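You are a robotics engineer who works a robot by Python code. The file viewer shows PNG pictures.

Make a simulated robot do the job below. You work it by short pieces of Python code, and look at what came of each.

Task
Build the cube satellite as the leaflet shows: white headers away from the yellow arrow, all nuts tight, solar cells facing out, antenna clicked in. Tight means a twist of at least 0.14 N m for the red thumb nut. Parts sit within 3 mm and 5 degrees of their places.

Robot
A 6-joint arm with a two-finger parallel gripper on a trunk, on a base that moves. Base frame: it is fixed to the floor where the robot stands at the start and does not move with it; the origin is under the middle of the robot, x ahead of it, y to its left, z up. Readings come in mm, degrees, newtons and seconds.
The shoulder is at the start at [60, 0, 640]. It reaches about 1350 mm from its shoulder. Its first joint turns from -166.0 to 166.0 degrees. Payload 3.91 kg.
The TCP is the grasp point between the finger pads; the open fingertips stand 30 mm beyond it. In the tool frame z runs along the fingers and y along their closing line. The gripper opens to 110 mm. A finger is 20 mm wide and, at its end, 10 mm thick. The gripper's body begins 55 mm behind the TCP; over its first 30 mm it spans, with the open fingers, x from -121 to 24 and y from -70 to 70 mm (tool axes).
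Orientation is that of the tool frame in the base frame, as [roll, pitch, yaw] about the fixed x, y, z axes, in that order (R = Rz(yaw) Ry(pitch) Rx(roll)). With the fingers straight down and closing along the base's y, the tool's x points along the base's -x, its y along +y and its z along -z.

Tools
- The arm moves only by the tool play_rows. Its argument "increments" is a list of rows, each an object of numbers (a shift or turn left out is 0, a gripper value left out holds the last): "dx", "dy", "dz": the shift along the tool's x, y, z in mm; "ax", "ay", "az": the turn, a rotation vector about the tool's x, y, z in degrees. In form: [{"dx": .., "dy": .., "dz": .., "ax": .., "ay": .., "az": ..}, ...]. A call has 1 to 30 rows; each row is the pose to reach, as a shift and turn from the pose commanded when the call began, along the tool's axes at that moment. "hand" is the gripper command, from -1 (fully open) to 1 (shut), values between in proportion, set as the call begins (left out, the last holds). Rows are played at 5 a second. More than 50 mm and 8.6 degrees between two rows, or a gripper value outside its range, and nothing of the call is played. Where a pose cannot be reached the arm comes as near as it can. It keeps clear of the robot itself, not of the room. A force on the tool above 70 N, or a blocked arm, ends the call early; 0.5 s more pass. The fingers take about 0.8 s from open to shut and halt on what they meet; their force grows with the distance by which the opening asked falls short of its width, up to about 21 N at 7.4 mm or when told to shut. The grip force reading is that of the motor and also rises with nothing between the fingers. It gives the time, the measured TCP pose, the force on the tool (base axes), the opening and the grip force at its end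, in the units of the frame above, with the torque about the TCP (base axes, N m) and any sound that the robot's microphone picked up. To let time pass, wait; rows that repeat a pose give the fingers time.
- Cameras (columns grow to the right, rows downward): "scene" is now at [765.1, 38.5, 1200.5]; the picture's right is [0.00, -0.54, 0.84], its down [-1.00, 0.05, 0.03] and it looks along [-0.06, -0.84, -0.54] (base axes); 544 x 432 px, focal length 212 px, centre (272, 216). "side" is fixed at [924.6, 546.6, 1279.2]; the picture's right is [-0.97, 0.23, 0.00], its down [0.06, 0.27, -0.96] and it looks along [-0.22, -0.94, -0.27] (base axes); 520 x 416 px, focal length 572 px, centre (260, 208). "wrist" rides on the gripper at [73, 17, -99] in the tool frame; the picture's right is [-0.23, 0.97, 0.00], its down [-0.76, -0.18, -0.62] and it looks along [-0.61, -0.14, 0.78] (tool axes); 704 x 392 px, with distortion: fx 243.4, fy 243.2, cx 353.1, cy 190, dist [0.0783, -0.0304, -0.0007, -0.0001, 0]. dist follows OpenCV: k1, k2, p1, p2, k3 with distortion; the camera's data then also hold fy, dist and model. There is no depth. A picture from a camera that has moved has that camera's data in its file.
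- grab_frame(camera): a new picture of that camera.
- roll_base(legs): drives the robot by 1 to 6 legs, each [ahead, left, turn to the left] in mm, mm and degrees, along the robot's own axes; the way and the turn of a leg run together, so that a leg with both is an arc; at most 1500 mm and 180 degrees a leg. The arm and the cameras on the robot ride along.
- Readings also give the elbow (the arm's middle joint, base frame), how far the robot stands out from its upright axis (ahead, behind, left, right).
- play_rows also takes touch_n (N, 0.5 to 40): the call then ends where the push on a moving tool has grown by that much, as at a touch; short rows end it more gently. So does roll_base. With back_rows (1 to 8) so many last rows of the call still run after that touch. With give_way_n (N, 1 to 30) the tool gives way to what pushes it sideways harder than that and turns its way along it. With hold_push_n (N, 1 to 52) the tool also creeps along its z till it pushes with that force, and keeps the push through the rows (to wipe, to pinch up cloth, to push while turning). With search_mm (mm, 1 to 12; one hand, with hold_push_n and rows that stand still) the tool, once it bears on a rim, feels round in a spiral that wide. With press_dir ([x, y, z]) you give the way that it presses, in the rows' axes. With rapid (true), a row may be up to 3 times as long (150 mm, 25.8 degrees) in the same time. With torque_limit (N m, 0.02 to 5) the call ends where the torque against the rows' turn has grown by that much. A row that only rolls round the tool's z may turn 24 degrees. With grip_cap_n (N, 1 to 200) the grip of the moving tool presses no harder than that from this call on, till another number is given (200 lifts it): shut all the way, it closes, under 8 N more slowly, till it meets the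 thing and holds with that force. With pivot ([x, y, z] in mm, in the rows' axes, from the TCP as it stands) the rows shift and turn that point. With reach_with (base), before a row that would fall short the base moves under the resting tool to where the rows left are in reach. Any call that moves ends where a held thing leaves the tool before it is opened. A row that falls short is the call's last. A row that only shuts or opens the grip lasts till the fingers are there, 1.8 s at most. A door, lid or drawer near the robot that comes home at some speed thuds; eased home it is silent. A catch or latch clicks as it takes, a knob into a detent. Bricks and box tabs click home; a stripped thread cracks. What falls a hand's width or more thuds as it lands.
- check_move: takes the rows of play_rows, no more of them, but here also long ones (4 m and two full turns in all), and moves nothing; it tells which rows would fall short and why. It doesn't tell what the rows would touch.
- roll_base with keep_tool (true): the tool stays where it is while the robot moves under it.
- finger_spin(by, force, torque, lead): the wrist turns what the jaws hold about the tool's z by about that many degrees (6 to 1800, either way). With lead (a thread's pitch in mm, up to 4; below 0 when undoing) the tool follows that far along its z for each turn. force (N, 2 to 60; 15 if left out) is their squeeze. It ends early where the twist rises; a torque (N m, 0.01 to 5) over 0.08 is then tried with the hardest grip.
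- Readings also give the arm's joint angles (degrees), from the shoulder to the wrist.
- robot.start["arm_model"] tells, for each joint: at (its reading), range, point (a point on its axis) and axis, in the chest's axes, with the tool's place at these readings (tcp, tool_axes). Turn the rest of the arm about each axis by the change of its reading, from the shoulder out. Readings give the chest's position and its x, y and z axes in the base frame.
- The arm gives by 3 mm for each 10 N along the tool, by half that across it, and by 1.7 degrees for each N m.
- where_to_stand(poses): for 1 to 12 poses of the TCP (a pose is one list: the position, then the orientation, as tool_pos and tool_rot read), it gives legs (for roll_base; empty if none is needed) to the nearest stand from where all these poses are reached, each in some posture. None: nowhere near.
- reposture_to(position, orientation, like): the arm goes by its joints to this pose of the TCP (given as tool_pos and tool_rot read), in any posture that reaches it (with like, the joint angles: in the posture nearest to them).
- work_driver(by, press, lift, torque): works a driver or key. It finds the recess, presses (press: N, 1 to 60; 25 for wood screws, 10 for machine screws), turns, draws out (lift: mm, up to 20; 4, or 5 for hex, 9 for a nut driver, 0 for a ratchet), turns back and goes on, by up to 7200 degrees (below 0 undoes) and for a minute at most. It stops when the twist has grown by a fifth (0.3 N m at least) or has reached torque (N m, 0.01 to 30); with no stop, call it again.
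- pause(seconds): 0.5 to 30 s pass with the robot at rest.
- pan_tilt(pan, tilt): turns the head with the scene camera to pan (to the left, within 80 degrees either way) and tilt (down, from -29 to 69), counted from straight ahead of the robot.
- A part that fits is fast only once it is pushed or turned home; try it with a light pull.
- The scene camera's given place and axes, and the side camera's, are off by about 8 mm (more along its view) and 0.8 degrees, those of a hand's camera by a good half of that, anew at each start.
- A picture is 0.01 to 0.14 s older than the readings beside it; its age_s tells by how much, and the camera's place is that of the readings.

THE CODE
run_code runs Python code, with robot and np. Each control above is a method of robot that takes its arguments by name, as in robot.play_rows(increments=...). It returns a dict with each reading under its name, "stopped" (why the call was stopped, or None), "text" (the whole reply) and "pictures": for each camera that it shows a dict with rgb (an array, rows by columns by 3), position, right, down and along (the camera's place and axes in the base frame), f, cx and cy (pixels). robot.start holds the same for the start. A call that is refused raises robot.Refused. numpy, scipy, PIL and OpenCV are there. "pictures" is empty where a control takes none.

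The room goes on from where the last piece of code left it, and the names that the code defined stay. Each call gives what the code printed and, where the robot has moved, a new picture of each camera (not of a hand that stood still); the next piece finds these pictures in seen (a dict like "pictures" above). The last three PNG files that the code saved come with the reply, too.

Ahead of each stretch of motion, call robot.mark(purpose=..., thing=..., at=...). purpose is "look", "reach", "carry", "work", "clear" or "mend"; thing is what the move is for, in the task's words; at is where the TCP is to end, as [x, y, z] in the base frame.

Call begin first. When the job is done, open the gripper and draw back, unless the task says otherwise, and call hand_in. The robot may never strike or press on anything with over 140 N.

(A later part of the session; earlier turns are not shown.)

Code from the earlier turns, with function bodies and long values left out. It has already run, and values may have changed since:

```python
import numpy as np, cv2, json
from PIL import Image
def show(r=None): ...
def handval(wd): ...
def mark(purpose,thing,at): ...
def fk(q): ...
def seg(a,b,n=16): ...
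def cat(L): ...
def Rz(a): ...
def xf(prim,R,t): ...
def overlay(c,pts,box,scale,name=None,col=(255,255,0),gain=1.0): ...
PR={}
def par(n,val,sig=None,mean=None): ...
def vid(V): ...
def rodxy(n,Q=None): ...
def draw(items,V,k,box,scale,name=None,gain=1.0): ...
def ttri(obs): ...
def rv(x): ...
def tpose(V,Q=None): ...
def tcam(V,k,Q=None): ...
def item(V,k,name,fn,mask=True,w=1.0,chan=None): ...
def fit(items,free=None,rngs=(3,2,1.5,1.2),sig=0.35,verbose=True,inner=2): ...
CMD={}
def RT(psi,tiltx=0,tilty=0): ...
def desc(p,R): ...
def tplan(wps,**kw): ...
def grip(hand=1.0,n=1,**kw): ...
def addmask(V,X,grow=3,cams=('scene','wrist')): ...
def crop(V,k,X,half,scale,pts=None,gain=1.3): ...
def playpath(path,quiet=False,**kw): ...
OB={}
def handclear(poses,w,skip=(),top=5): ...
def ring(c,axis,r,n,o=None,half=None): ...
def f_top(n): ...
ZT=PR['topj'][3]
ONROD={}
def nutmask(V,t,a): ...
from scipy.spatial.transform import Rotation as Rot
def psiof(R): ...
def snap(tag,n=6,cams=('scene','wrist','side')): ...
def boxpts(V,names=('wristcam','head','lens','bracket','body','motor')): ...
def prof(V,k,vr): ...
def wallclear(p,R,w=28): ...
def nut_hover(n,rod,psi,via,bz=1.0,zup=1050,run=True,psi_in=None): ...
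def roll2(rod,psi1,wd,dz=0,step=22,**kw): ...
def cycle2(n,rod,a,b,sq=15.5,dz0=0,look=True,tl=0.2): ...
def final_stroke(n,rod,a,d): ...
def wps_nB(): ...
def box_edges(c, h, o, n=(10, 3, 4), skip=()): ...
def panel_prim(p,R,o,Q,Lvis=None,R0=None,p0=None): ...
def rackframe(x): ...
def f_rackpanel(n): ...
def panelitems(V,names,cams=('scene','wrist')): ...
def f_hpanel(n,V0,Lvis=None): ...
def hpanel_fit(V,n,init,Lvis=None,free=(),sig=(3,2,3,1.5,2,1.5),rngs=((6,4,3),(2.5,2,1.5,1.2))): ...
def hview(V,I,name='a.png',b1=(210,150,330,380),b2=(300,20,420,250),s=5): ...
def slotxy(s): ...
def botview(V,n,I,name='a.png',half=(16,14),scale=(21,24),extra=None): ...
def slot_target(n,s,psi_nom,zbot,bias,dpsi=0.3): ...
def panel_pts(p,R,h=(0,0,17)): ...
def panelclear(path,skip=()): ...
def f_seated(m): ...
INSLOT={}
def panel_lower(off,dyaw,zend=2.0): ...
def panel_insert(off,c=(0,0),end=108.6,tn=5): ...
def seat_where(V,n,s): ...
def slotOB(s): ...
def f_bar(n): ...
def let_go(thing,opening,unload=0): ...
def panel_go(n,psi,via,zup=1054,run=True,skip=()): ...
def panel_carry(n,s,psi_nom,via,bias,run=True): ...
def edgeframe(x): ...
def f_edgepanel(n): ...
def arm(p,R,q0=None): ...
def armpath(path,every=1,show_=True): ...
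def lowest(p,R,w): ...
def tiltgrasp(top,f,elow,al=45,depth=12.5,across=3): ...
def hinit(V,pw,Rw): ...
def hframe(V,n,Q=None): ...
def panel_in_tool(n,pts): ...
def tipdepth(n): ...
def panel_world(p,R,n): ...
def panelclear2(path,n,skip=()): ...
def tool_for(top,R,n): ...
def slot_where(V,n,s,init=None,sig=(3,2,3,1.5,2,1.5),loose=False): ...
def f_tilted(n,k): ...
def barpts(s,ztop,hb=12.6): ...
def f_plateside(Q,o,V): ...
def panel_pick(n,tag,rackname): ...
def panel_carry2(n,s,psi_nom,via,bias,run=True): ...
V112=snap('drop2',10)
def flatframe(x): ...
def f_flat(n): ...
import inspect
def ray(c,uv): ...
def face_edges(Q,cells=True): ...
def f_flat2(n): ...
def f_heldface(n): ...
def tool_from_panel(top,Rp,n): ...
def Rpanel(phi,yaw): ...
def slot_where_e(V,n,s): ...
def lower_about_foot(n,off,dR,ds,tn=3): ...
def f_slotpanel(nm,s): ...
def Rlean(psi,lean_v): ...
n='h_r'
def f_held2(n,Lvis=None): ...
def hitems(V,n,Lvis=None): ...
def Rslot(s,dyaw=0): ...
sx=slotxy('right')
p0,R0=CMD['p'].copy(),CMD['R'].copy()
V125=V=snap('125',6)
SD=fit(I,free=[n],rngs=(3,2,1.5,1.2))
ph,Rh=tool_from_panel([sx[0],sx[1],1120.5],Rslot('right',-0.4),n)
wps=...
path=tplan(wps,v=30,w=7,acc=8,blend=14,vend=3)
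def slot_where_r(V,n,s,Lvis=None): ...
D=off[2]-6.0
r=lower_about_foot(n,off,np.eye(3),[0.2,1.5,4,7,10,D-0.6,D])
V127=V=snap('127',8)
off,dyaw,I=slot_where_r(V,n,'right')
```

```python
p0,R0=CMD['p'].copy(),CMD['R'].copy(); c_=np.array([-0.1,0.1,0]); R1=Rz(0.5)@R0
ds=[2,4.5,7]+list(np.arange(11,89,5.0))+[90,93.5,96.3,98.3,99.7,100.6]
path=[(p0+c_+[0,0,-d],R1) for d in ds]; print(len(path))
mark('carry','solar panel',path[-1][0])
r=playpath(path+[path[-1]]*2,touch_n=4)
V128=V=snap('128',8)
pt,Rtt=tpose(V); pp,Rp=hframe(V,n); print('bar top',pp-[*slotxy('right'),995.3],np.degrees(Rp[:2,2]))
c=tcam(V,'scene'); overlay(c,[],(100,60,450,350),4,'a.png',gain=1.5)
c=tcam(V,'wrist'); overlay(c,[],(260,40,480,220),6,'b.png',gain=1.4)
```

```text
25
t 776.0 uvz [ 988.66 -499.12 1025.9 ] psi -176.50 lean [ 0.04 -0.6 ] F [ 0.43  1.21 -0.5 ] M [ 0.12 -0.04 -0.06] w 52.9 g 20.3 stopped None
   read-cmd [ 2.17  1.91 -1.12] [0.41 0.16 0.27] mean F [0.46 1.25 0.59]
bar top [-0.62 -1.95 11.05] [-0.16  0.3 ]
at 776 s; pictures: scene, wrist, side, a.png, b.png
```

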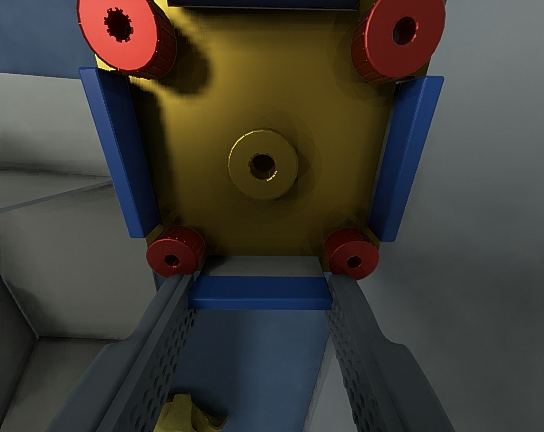

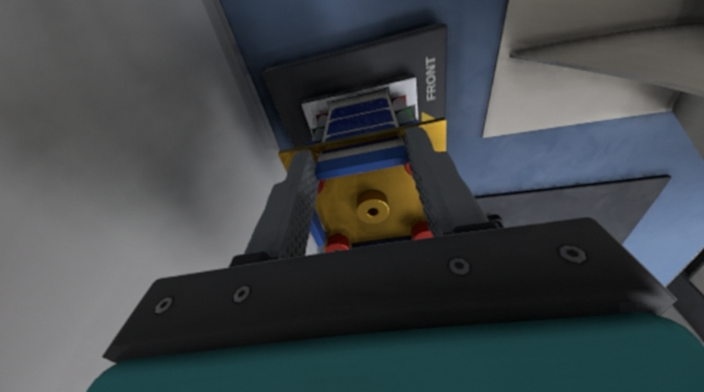

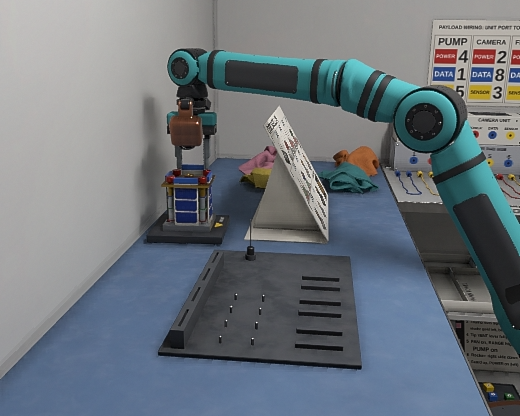

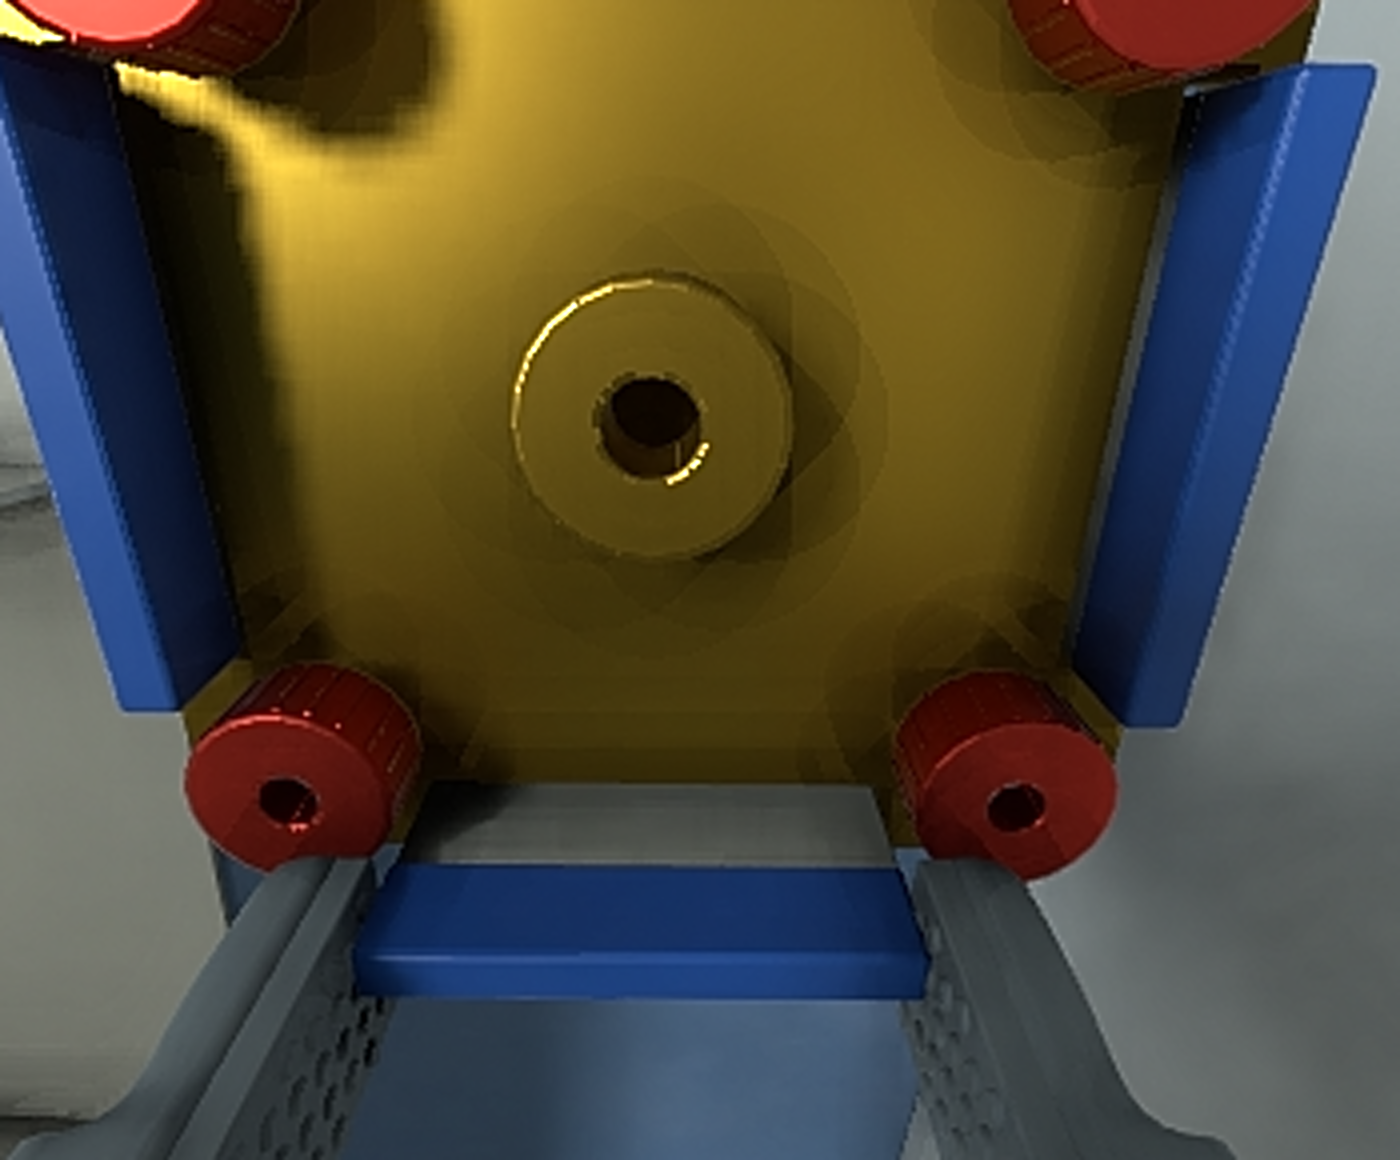

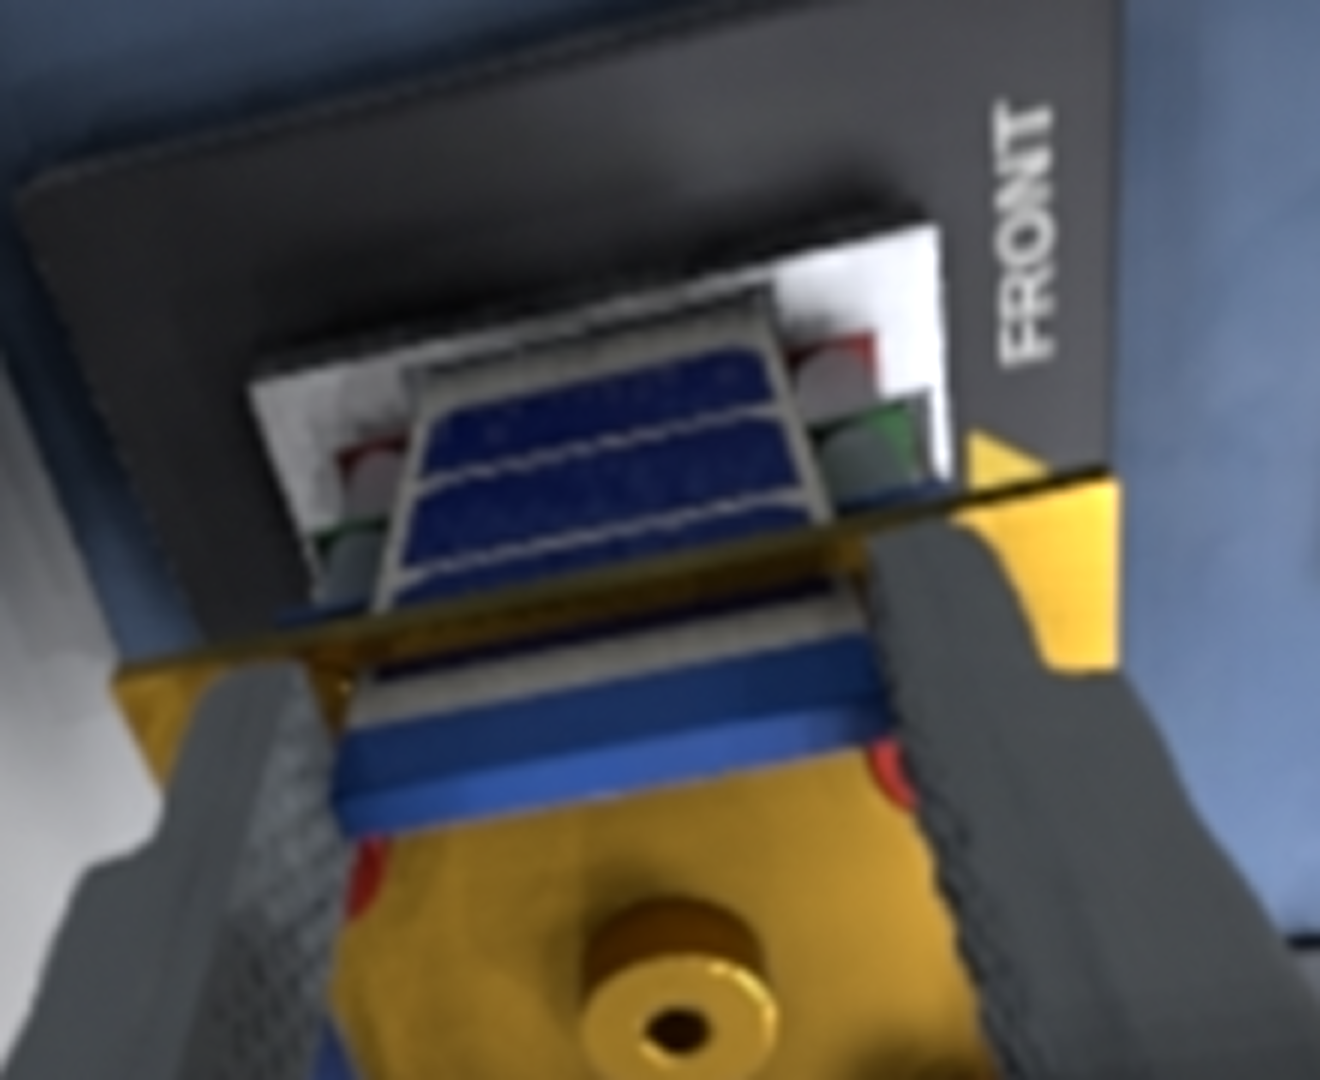

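```python
r=let_go('solar panel',63); show(r); print([l for l in r['text'].split('\n') if 'sound' in l or 'hear' in l])
V129=V=snap('129',8)
def f_bar(nm,s):
    def f(Q,o,V):
        x=Q[nm]; R=Rslot(s); p=np.array([*slotxy(s),995.3])+R@[x[0],x[1],0]+[0,0,x[2]]; hb=12.6; tb=2.6
        side=np.sign((o-p)@R[:,1])
        E=[seg([-24,y,0],[24,y,0],12) for y in (tb,-tb)]+[seg([-24,side*tb,hb],[24,side*tb,hb],12)]+[seg([sx_*27,-2,0],[sx_*27,2,0],4) for sx_ in(1,-1)]+[seg([sx_*27,side*tb,2],[sx_*27,side*tb,10],4) for sx_ in(1,-1)]
        return xf(cat(E),R,p)
    return f
J=[item(V,k,'held_nut'+m,f_seated(m)) for m in ONROD for k in('scene','wrist')]
def f_boss(Q,o,V): 
    c0=np.array([*PR['topj'][:2],992.7]); return cat([ring(c0,np.array([0,0,-1.]),12.0,24,o),ring(c0,np.array([0,0,-1.]),4.2,14,o)])
J+=[item(V,k,'held_boss',f_boss) for k in('scene','wrist')]
fit(J,free=['nz_'+vid(V)],rngs=(5,3,2),verbose=False); fit(J,free=['nz_'+vid(V),'head_v'+vid(V)],rngs=(2,1.5)); print(PR['nz_'+vid(V)],PR['head_v'+vid(V)])
I=[]
for s in ('right','front','back'):
    par('bar_'+s,[0,0,0],[1,1,3]); Is=[item(V,k,'held_bar'+s,f_bar('bar_'+s,s)) for k in (('scene','wrist') if s=='right' else ('scene',))]
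    SD=fit(Is,free=['bar_'+s],rngs=(4,3,2,1.5),verbose=False); print(s,PR['bar_'+s],SD['bar_'+s]); I+=Is
Image.fromarray(draw(I+J,V,'scene',(70,0,460,320),4,gain=1.5)).save('a.png')
Image.fromarray(draw(I+J,V,'wrist',(260,40,480,260),6,gain=1.4)).save('b.png')
```

```text
t 776.6 uvz [ 988.88 -498.83 1026.2 ] psi -176.20 lean [ 0.27 -1.08] F [-0.69 -0.77 -0.7 ] M [0.01 0.01 0.02] w 63.0 g 0.1 stopped None
[]
edge fit: n 161 median |r| 0.33 px within .5 px 0.67
[ 0.43  1.08  0.64  0.04 -0.01 -0.01] [ 1.84  0.71  1.24  0.08 -0.31 -0.05]
right [ 0.56  0.12 -0.28] [0.05 0.04 0.05]
front [ 0.15  0.18 -0.97] [0.03 0.06 0.09]
back [-0.42  0.74 -1.01] [0.03 0.06 0.09]
at 777 s; pictures: scene, wrist, side, a.png, b.png
```

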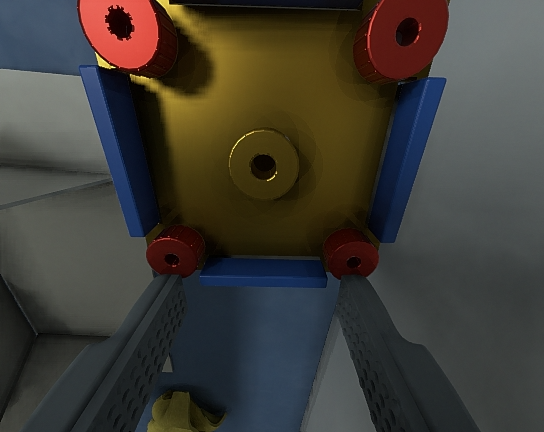

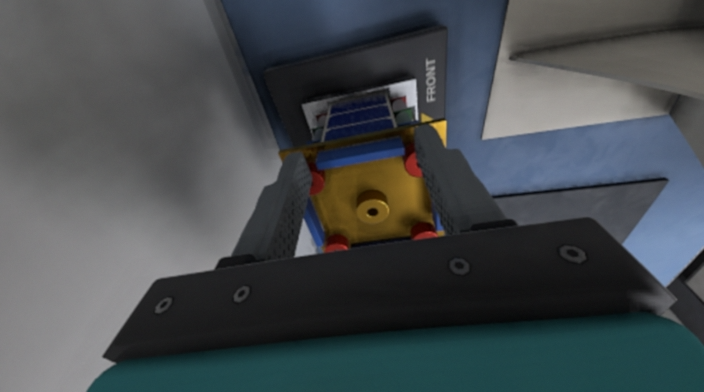

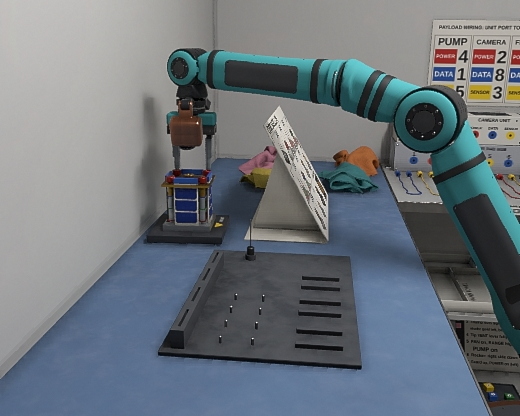

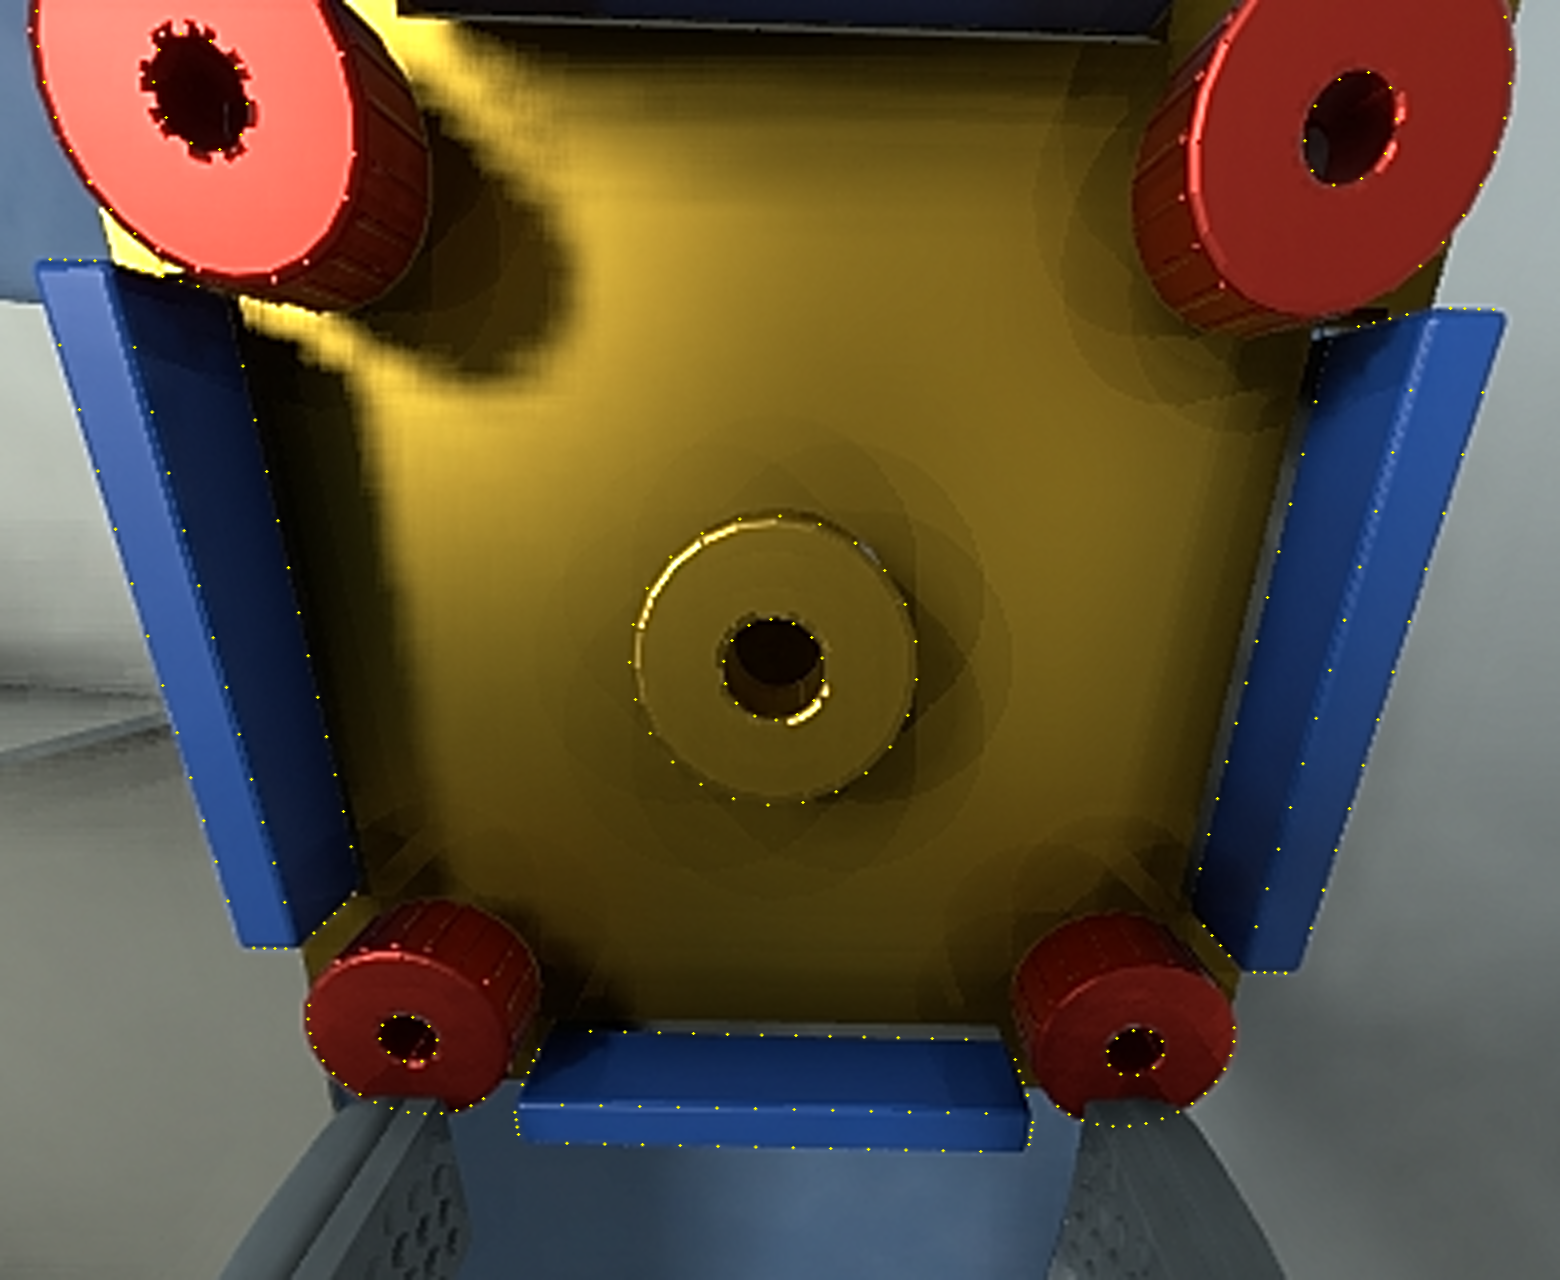

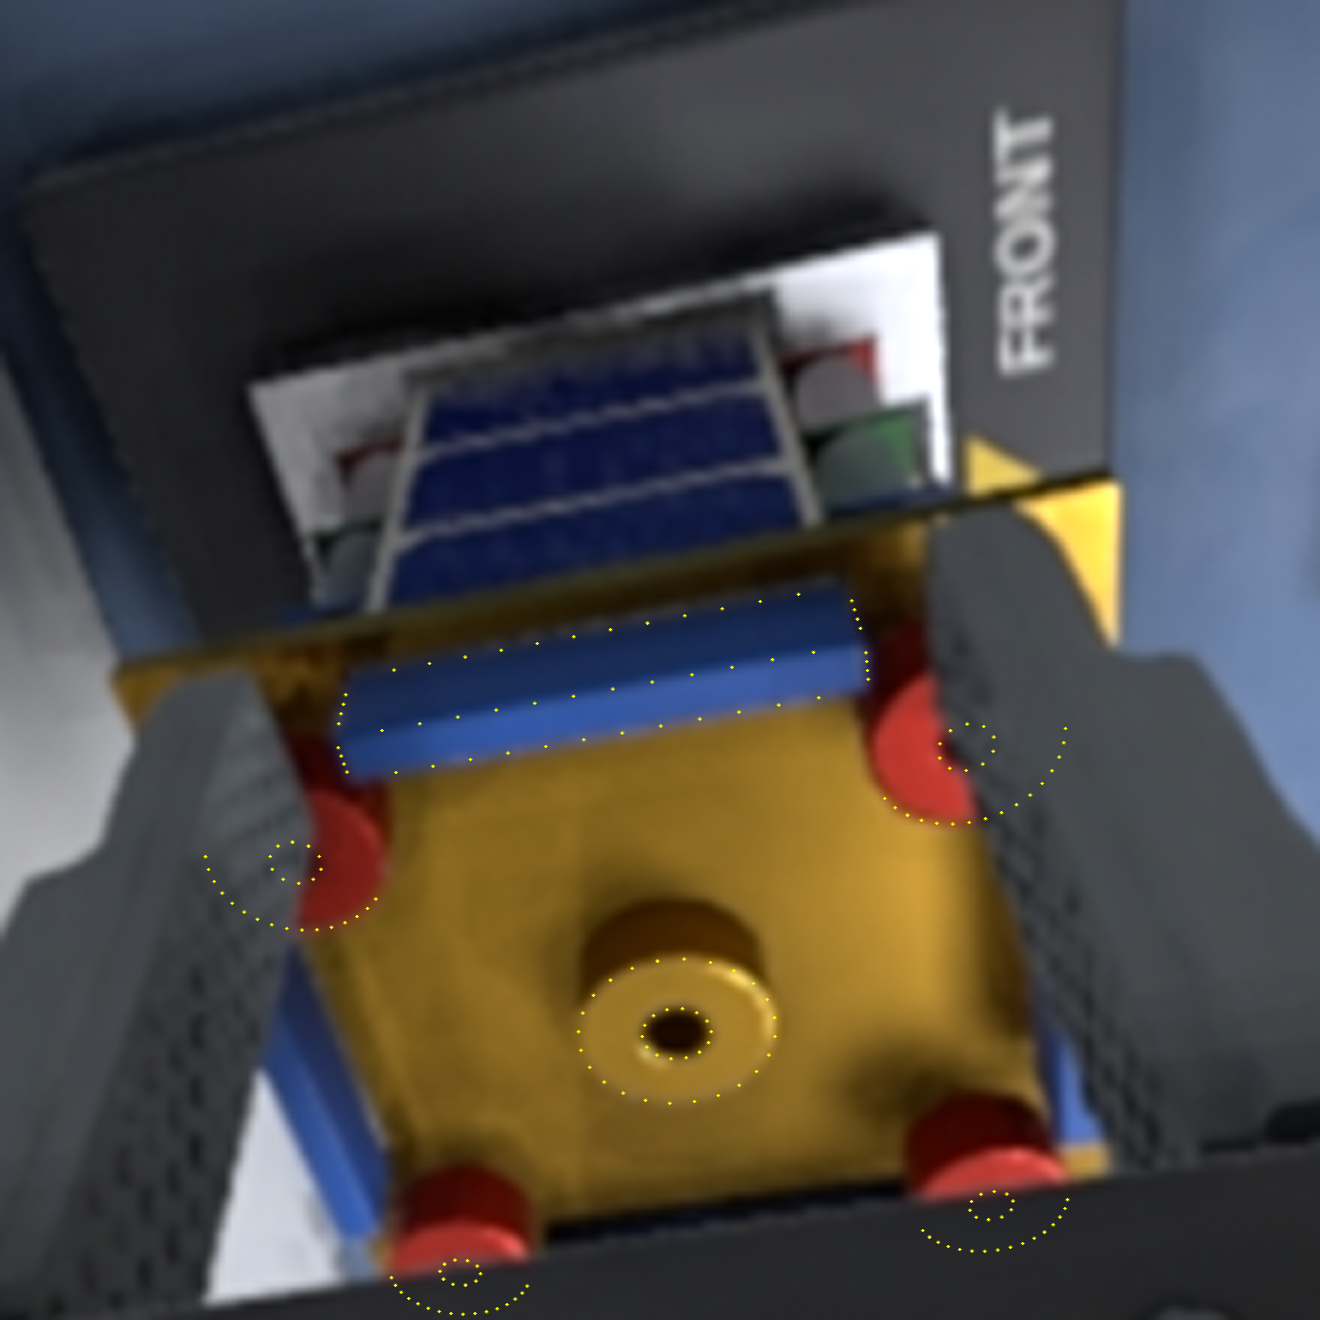

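```python
INSLOT['right']=995.3; slotOB('right')
A0=np.array([822.7,-277.8,0])
def ant_pts(c0,o):
    dn=np.array([0,0,-1.])
    return np.vstack([ring(c0+[0,0,888],dn,7.5,16,o)[0],ring(c0+[0,0,870],dn,7.5,16,o)[0],ring(c0+[0,0,870],dn,11,16,o)[0],[c0+[0,0,943]]])
ims=[]
for V,k in ((V129,'side'),(V125,'wrist'),(V127,'wrist'),(V112,'scene')):
    c=tcam(V,k); ims.append(np.vstack([crop(V,k,A0+[0,0,895],28,8,None,1.8),crop(V,k,A0+[0,0,895],28,8,ant_pts(A0,c['position']),1.8)]))
Image.fromarray(np.hstack(ims)).save('a.png')
print([k for k in PR if 'ant' in k], OB['leaflet'].min(0),OB['leaflet'].max(0))
p0,R0=CMD['p'].copy(),CMD['R'].copy(); Ra=RT(180); pa=A0+[0,0,902.5]
wps=[(p0+[0,0,24],R0),([960,-370,1052],Ra),([880,-268,1030],Ra),(pa+[0,6,95],Ra),(pa+[0,0,45],Ra),(pa,Ra)]
path=tplan(wps,v=36,w=8,acc=11,blend=16,vend=3.5)
print(len(path),handclear(path[2:],32,top=7)); Q=armpath(path)
for (p,R),q in zip(path,Q): print(np.round(p),np.round(q),handclear([(p,R)],32,top=1))
import glob; print(sorted(glob.glob('*.png')))
```

```text
[] [ 660.97 -824.57  857.  ] [ 850.   -413.43 1115.53]
20 ant/tip 6.3, ant/finger 11.0, ant/body 13.5, ant/motor 23.3, nutFR/tip 25.9, nutFL/tip 26.4, nutBR/tip 27.0
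joints min [  26.    3.    0.   58.   -1.   73. -115.] max [ 41.  26.   0. 103.   0.  95. -97.] largest step [2. 3. 0. 4. 0. 2. 3.] forearm: leaflet 63, wall 72, ant 119, topj 160
[ 986. -501. 1033.] [  41.   26.    0.   60.   -1.   94. -115.] nutFR/tip 7.6
[ 986. -498. 1046.] [  41.   26.    0.   58.   -1.   95. -115.] nutFR/tip 20.5
[ 982. -478. 1051.] [  39.   25.    0.   59.   -1.   95. -113.] nutFR/tip 25.9
[ 975. -445. 1051.] [  37.   23.    0.   62.   -0.   94. -110.] in_front/tip 28.1
[ 968. -411. 1052.] [  35.   21.    0.   65.   -0.   94. -107.] nutFL/tip 26.4
[ 961. -378. 1052.] [  33.   19.    0.   68.   -0.   93. -104.] in_left/tip 29.5
[ 944. -349. 1048.] [  31.   17.    0.   72.    0.   91. -102.] in_left/tip 45.9
[ 923. -323. 1042.] [  30.   14.    0.   76.    0.   90. -101.] in_left/tip 69.4
[ 902. -296. 1036.] [ 28.  11.   0.  80.   0.  88. -99.] leaflet/wristcam 55.3
[ 881. -272. 1030.] [ 26.   9.   0.  84.   0.  87. -97.] leaflet/wristcam 51.0
[ 856. -270. 1016.] [ 26.   6.   0.  89.   0.  85. -97.] ant/tip 43.2
[ 832. -271. 1002.] [ 27.   4.   0.  93.   0.  83. -98.] ant/tip 29.4
[ 823. -273.  984.] [ 27.   3.   0.  96.   0.  81. -98.] ant/tip 18.1
[ 823. -276.  963.] [ 27.   4.   0.  98.   0.  79. -98.] ant/tip 15.0
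[ 823. -277.  945.] [ 27.   4.   0.  99.   0.  77. -98.] ant/tip 15.0
[ 823. -278.  930.] [ 27.   4.   0. 100.   0.  75. -98.] ant/tip 15.0
[ 823. -278.  918.] [ 27.   4.   0. 101.   0.  74. -98.] ant/tip 8.9
[ 823. -278.  910.] [ 27.   4.   0. 102.   0.  73. -98.] ant/tip 8.9
[ 823. -278.  905.] [ 27.   4.   0. 103.   0.  73. -98.] ant/tip 7.6
[ 823. -278.  902.] [ 27.   5.   0. 103.   0.  73. -98.] ant/tip 6.3
['a.png', 'b.png', 'c.png', 'd.png', 'scene.png', 'scene_m.png', 'side.png', 'wrist.png', 'wrist_m.png']
at 777 s; pictures: a.png
```

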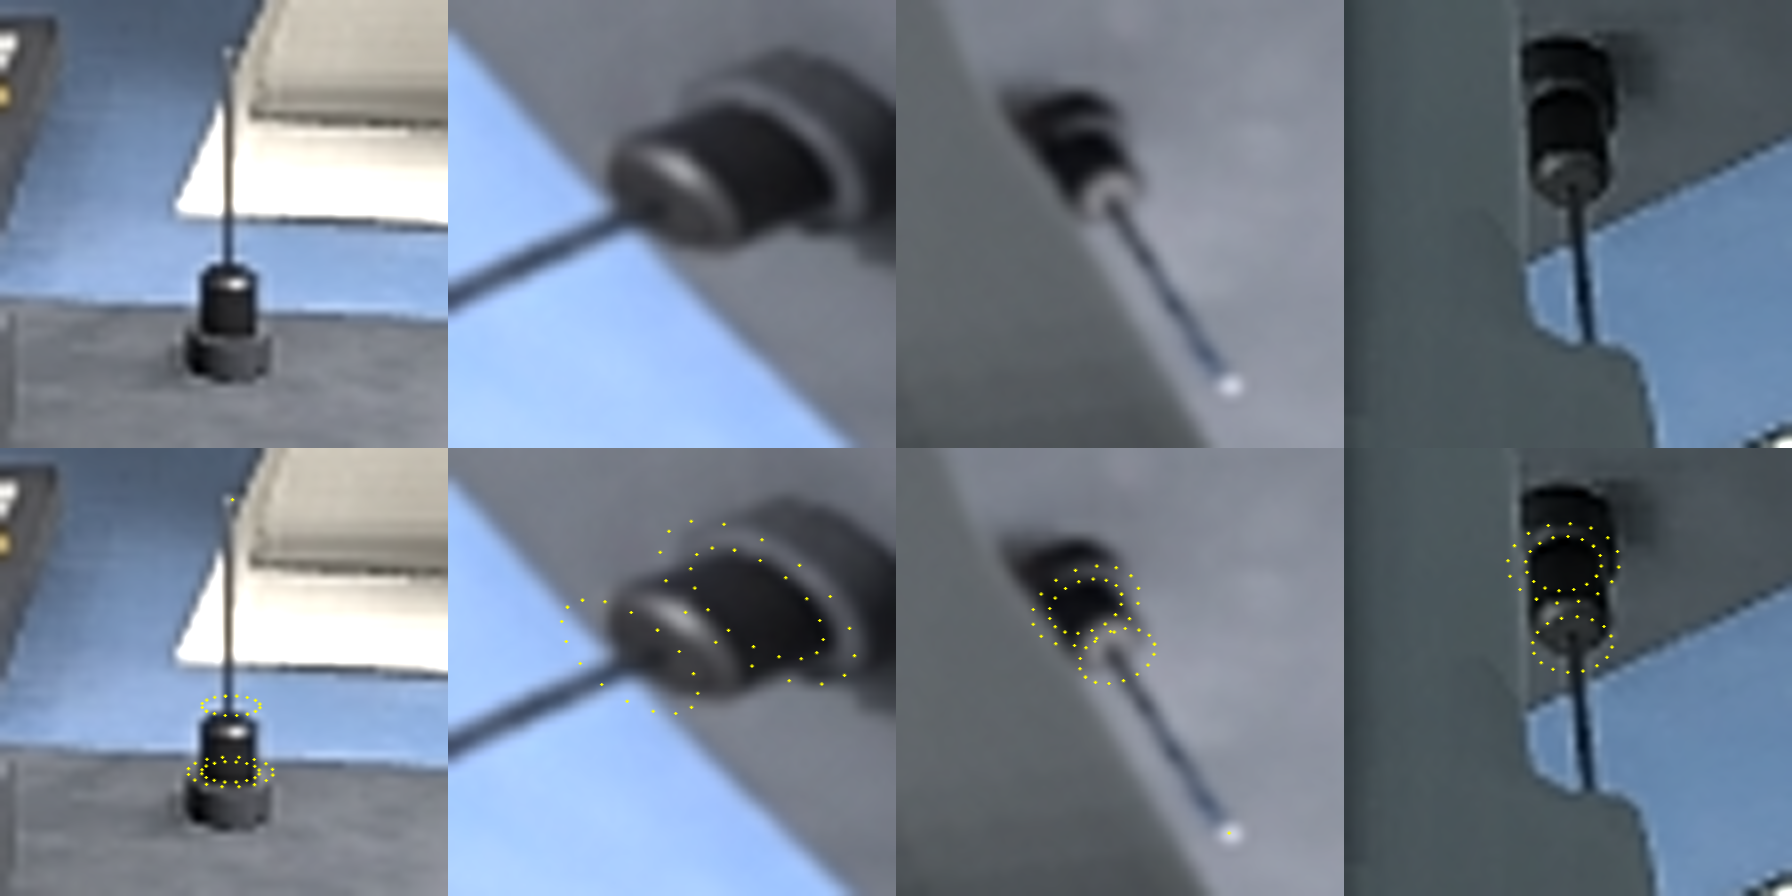

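```python
p0,R0=CMD['p'].copy(),CMD['R'].copy()
mark('clear','solar panel',p0+[0,0,20])
r=playpath([(p0+[0,0,7],R0),(p0+[0,1,20],R0)],quiet=True)
pa=A0+[0,0,902.0]
wps=[([960,-370,1052],Ra),([880,-268,1030],Ra),(pa+[0,6,95],Ra),(pa+[0,0,45],Ra),(pa,Ra)]
path=tplan(wps,v=36,w=8,acc=11,blend=16,vend=3.5)
print(len(path),handclear(path,32,top=5))
mark('reach','antenna',A0+[0,0,900.5])
r=playpath(path+[path[-1]]*2,hand=handval(32))
V130=V=snap('130',8)
pt,Rtt=tpose(V); print(desc(pt,Rtt))
Image.fromarray(np.hstack([overlay(tcam(V,'scene'),[],(190,220,340,432),5,gain=2.0),overlay(tcam(V,'wrist'),[],(290,90,450,260),6,gain=1.5)[:1060]] if False else [overlay(tcam(V,'scene'),[],(190,228,340,432),5,gain=2.0),overlay(tcam(V,'wrist'),[],(290,90,450,260),6,gain=1.5)])).save('a.png')
```

```text
19 ant/tip 6.1, ant/finger 10.7, ant/body 13.0, nutFR/tip 21.8, nutBR/tip 22.4
t 781.9 uvz [ 823.81 -278.36  901.1 ] psi -179.60 lean [0.1 0.3] F [ 0.95  0.01 -0.2 ] M [0.02 0.01 0.02] w 32.1 g 0.0 stopped None
   read-cmd [ 1.11 -0.56 -0.9 ] [ 0.3 -0.1  0.4] mean F [-0.41  0.23  0.14]
[ 823.09 -279.27  901.24] psi -179.65 lean [0.08 0.31]
at 782 s; pictures: scene, wrist, side, a.png
```

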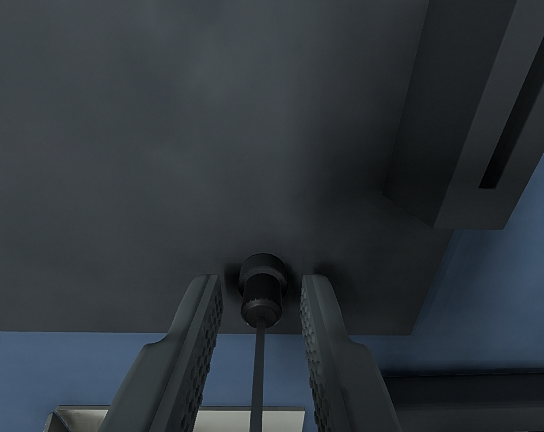

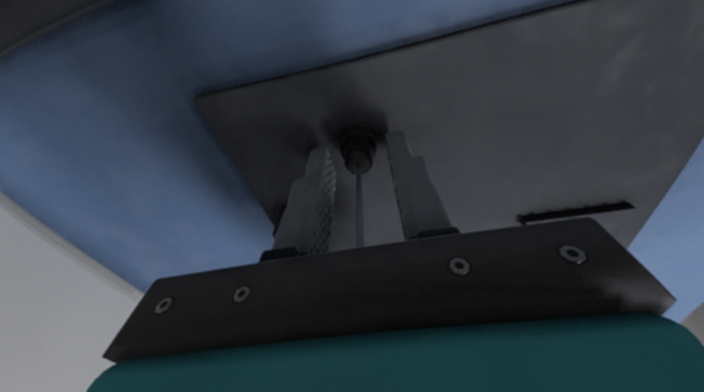

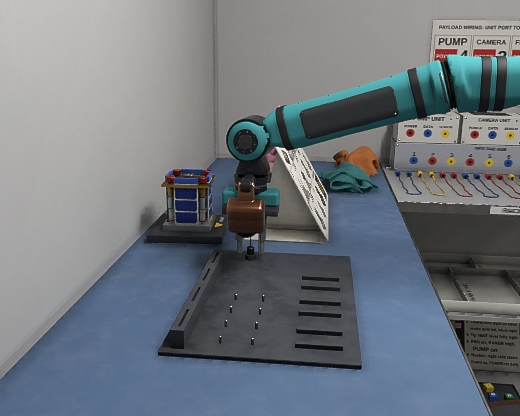

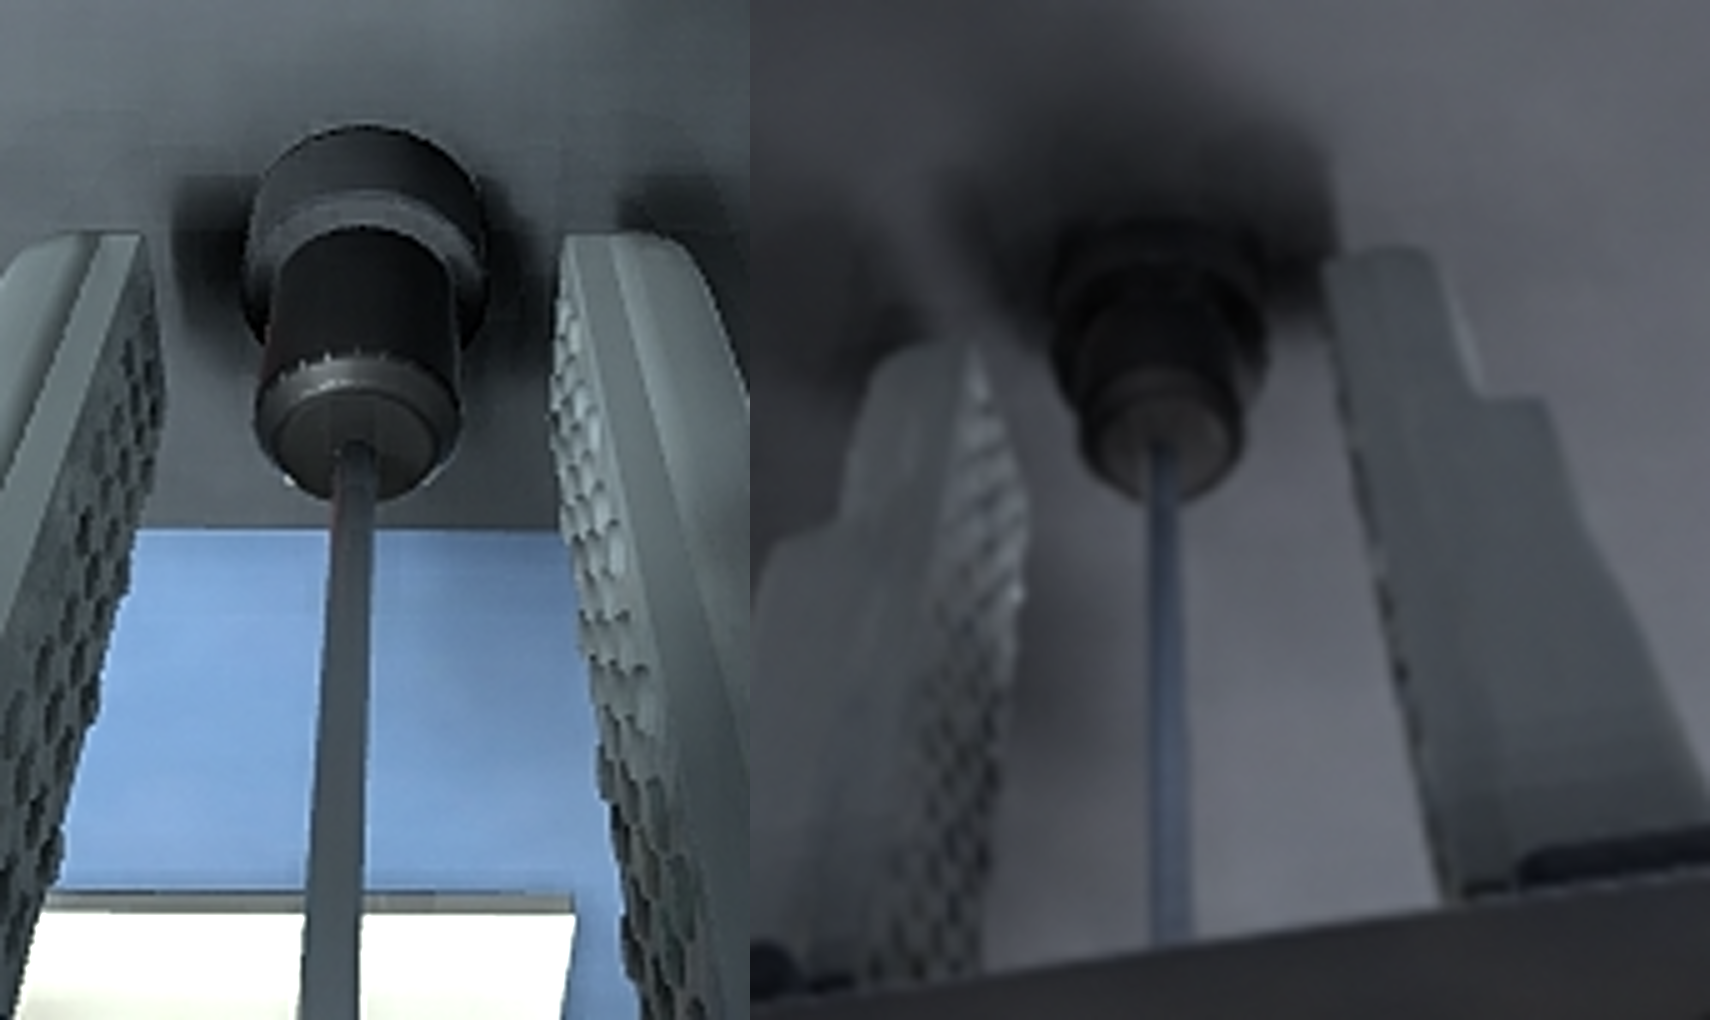

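```python
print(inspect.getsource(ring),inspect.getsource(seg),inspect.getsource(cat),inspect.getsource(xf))
X,e=ttri([(V,'scene',(190+356/5,228+447/5)),(V,'wrist',(290+(1160-750)/6,90+442/6))]); print(X,e,Rtt.T@(X-pt))
def sil(p,a,r,z0,z1,n_,o):
    w=np.cross(a,p-o); w/=np.linalg.norm(w); d=(o-p)-((o-p)@a)*a; D=np.linalg.norm(d); d/=D
    cs=r/D; return [seg(p+r*(cs*d+s*np.sqrt(1-cs*cs)*w)+a*z0,p+r*(cs*d+s*np.sqrt(1-cs*cs)*w)+a*z1,n_) for s in(1,-1)]
```

```text
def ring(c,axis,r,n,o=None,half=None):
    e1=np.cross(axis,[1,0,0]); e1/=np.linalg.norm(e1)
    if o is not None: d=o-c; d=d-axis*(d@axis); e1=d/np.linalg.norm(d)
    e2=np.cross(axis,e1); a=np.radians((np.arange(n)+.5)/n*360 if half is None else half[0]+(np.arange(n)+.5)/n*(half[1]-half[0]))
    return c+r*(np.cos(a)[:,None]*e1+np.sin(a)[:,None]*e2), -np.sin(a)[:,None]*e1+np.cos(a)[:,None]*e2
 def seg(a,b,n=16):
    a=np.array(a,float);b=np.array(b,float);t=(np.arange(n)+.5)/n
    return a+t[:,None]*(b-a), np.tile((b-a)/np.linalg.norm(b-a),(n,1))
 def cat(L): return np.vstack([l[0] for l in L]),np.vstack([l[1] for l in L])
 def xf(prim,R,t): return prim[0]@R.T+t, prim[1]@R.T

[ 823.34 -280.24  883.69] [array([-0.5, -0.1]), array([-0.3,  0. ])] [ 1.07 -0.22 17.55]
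at 782 s; pictures: none, as the robot has not moved
```

```python
par('ad',[7.0,5.8,1.3,15.0,1.15],[.5,.5,.5,1.5,.2])   # body radius, flat radius, chamfer height, body height, whip radius
par('h_a',[1.07,-0.22,17.55,0,0],[1,1,1,1.5,1.5])
def aframe(V,Q=None):
    Q=Q or PR; p,R=tpose(V,Q); h=Q['h_a']; return p+R@h[:3], R@rv([h[3],h[4],0])[:,2]
def f_ant(k,body=True):
    def f(Q,o,V):
        p,a=aframe(V,Q); rb,rt,ch,hb,rw=Q['ad']
        E=sil(p,a,rw,-32 if k=='scene' else -40,-9,12,o)+[ring(p+a*ch,a,rb,12,o,(110,250)),ring(p,a,rt,8,o,(-60,60))]
        if body: E+=sil(p,a,rb,ch+1,hb-1,6,o)
        if k=='scene': E+=[ring(p+a*hb,a,rb,10,o,(-60,60))]
        return cat(E)
    return f
I=[item(V,k,'held_ant',f_ant(k),mask=False) for k in('scene','wrist')]
SD=fit(I,free=['h_a'],rngs=(3,2)); SD=fit(I,free=['h_a','ad'],rngs=(2,1.5,1.2)); print(PR['h_a'],SD['h_a'],PR['ad'],SD['ad'])
print('body top',aframe(V))
Image.fromarray(np.hstack([draw(I,V,'scene',(220,240,310,400),8,gain=2.2),draw(I,V,'wrist',(320,110,400,238),10,gain=1.7)])).save('a.png')
```

```text
edge fit: n 114 median |r| 0.56 px within .5 px 0.48
edge fit: n 114 median |r| 0.19 px within .5 px 0.83
[ 0.66 -0.19 17.42 -0.63  2.22] [0.09 0.03 0.27 0.08 0.47] [ 7.71  5.91  1.79 16.11  1.43] [0.05 0.19 0.28 0.31 0.02]
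body top (array([ 823.31, -279.84,  883.82]), array([-0.01, -0.03, -1.  ]))
at 782 s; pictures: a.png
```

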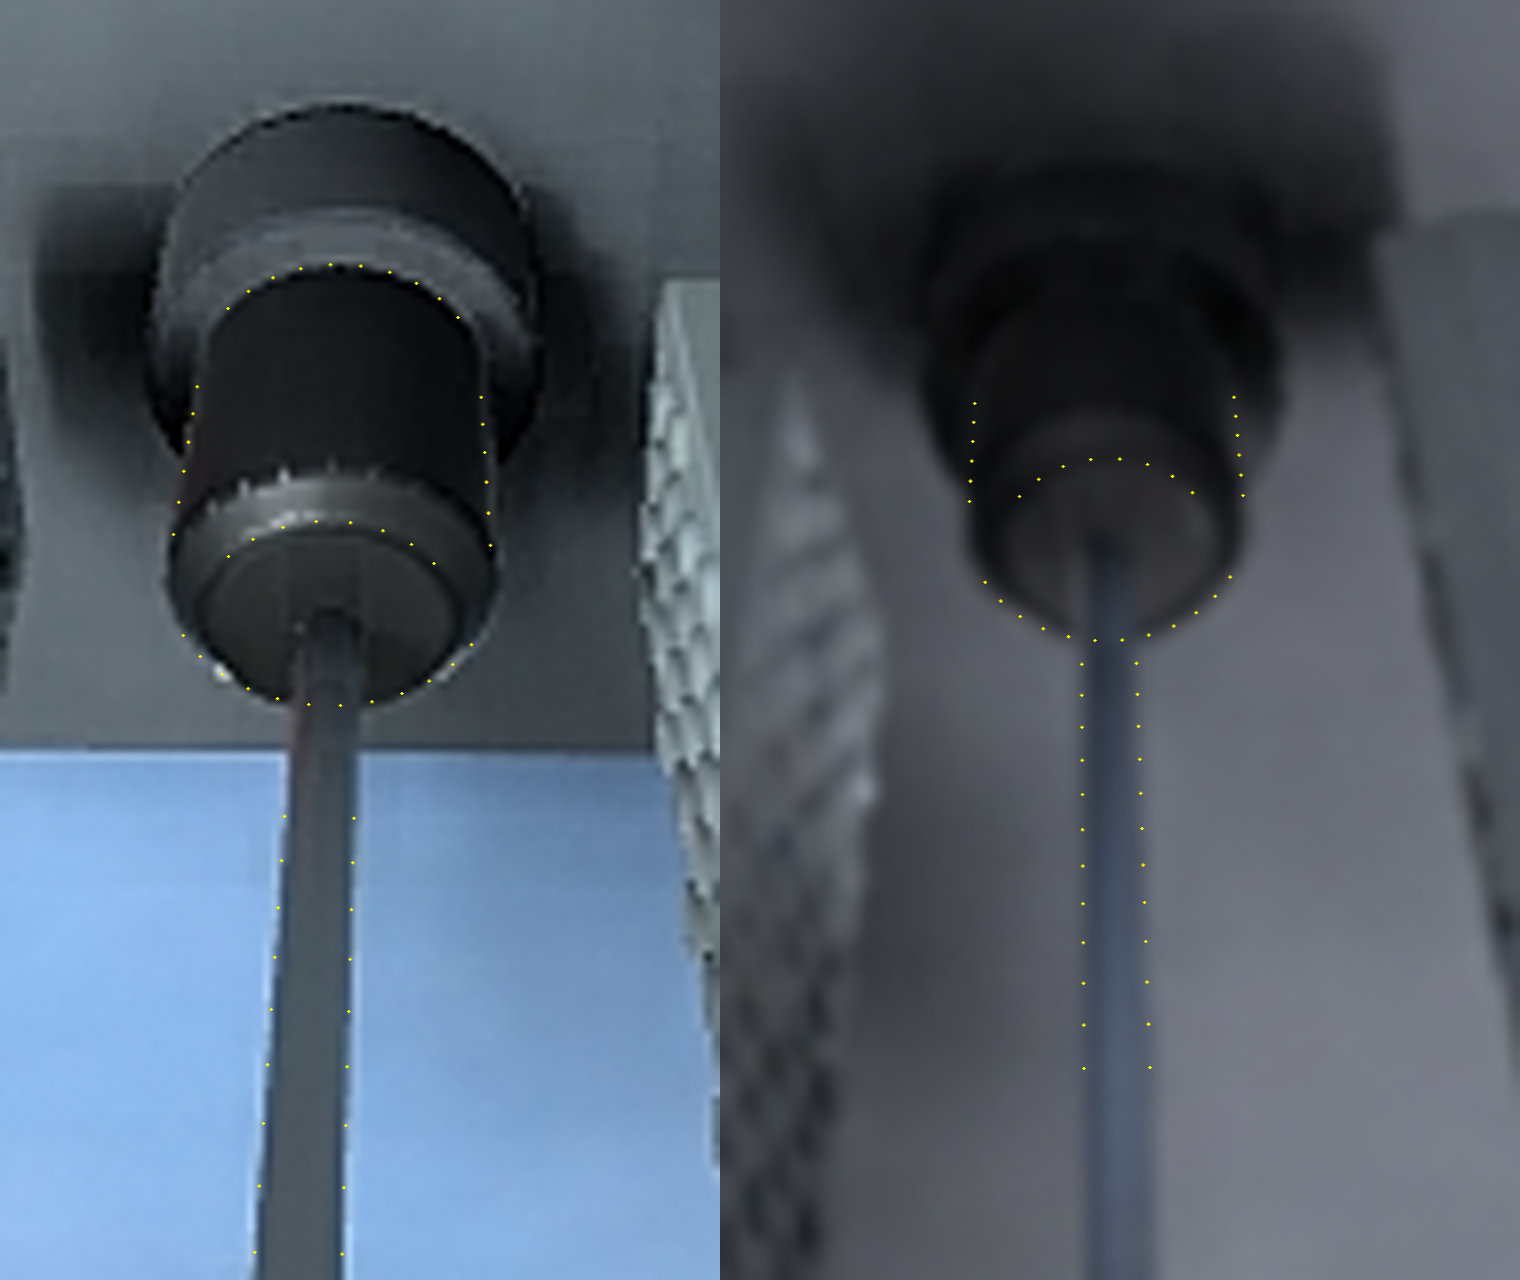

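```python
r=grip(1.0); p0,R0=CMD['p'].copy(),CMD['R'].copy()
BOSS=np.array([*PR['topj'][:2],992.7])
mark('carry','antenna',BOSS+[0,0,33.5])
r=playpath([(p0+[0,0,d],R0) for d in (1.5,4,8,13,20,29,38,44,45)]); print([l for l in r['text'].split('\n') if 'sound' in l or 'hear' in l])
V131=V=snap('131',8); OB.pop('ant',None)
par('h_a',PR['h_a'],[1,1,1,1.5,2.5])
I=[item(V,k,'held_ant',f_ant(k,False),mask=False) for k in('scene','wrist')]
SD=fit(I,free=['h_a'],rngs=(3,2,1.5,1.2)); print(PR['h_a'],SD['h_a'])
Image.fromarray(np.hstack([overlay(tcam(V,'scene'),[],(220,230,310,390),8,gain=2.2),overlay(tcam(V,'wrist'),[],(320,100,400,228),10,gain=1.7)])).save('a.png')
Image.fromarray(crop(V,'side',tpose(V)[0]+[0,0,-20],32,14,None,1.6)).save('b.png')
```

```text
t 782.5 uvz [ 823.87 -277.92  900.7 ] psi -179.60 lean [-0.   0.3] F [0.06 0.44 0.2 ] M [ 0.   -0.01  0.02] w 14.5 g 21.3 stopped None
   read-cmd [ 1.17 -0.12 -1.3 ] [0.3 0.  0.4] mean F [-0.11  0.19  0.04]
t 784.7 uvz [ 824.42 -276.14  947.3 ] psi -179.60 lean [-0.   0.3] F [ 0.73  0.04 -0.5 ] M [0.02 0.02 0.  ] w 14.5 g 20.6 stopped None
   read-cmd [1.72 1.66 0.3 ] [0.3 0.  0.4] mean F None
[]
edge fit: n 85 median |r| 0.11 px within .5 px 0.98
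[ 0.88  0.13 17.09 -0.45  2.35] [0.07 0.03 0.06 0.09 0.3 ]
at 785 s; pictures: scene, wrist, side, a.png, b.png
```

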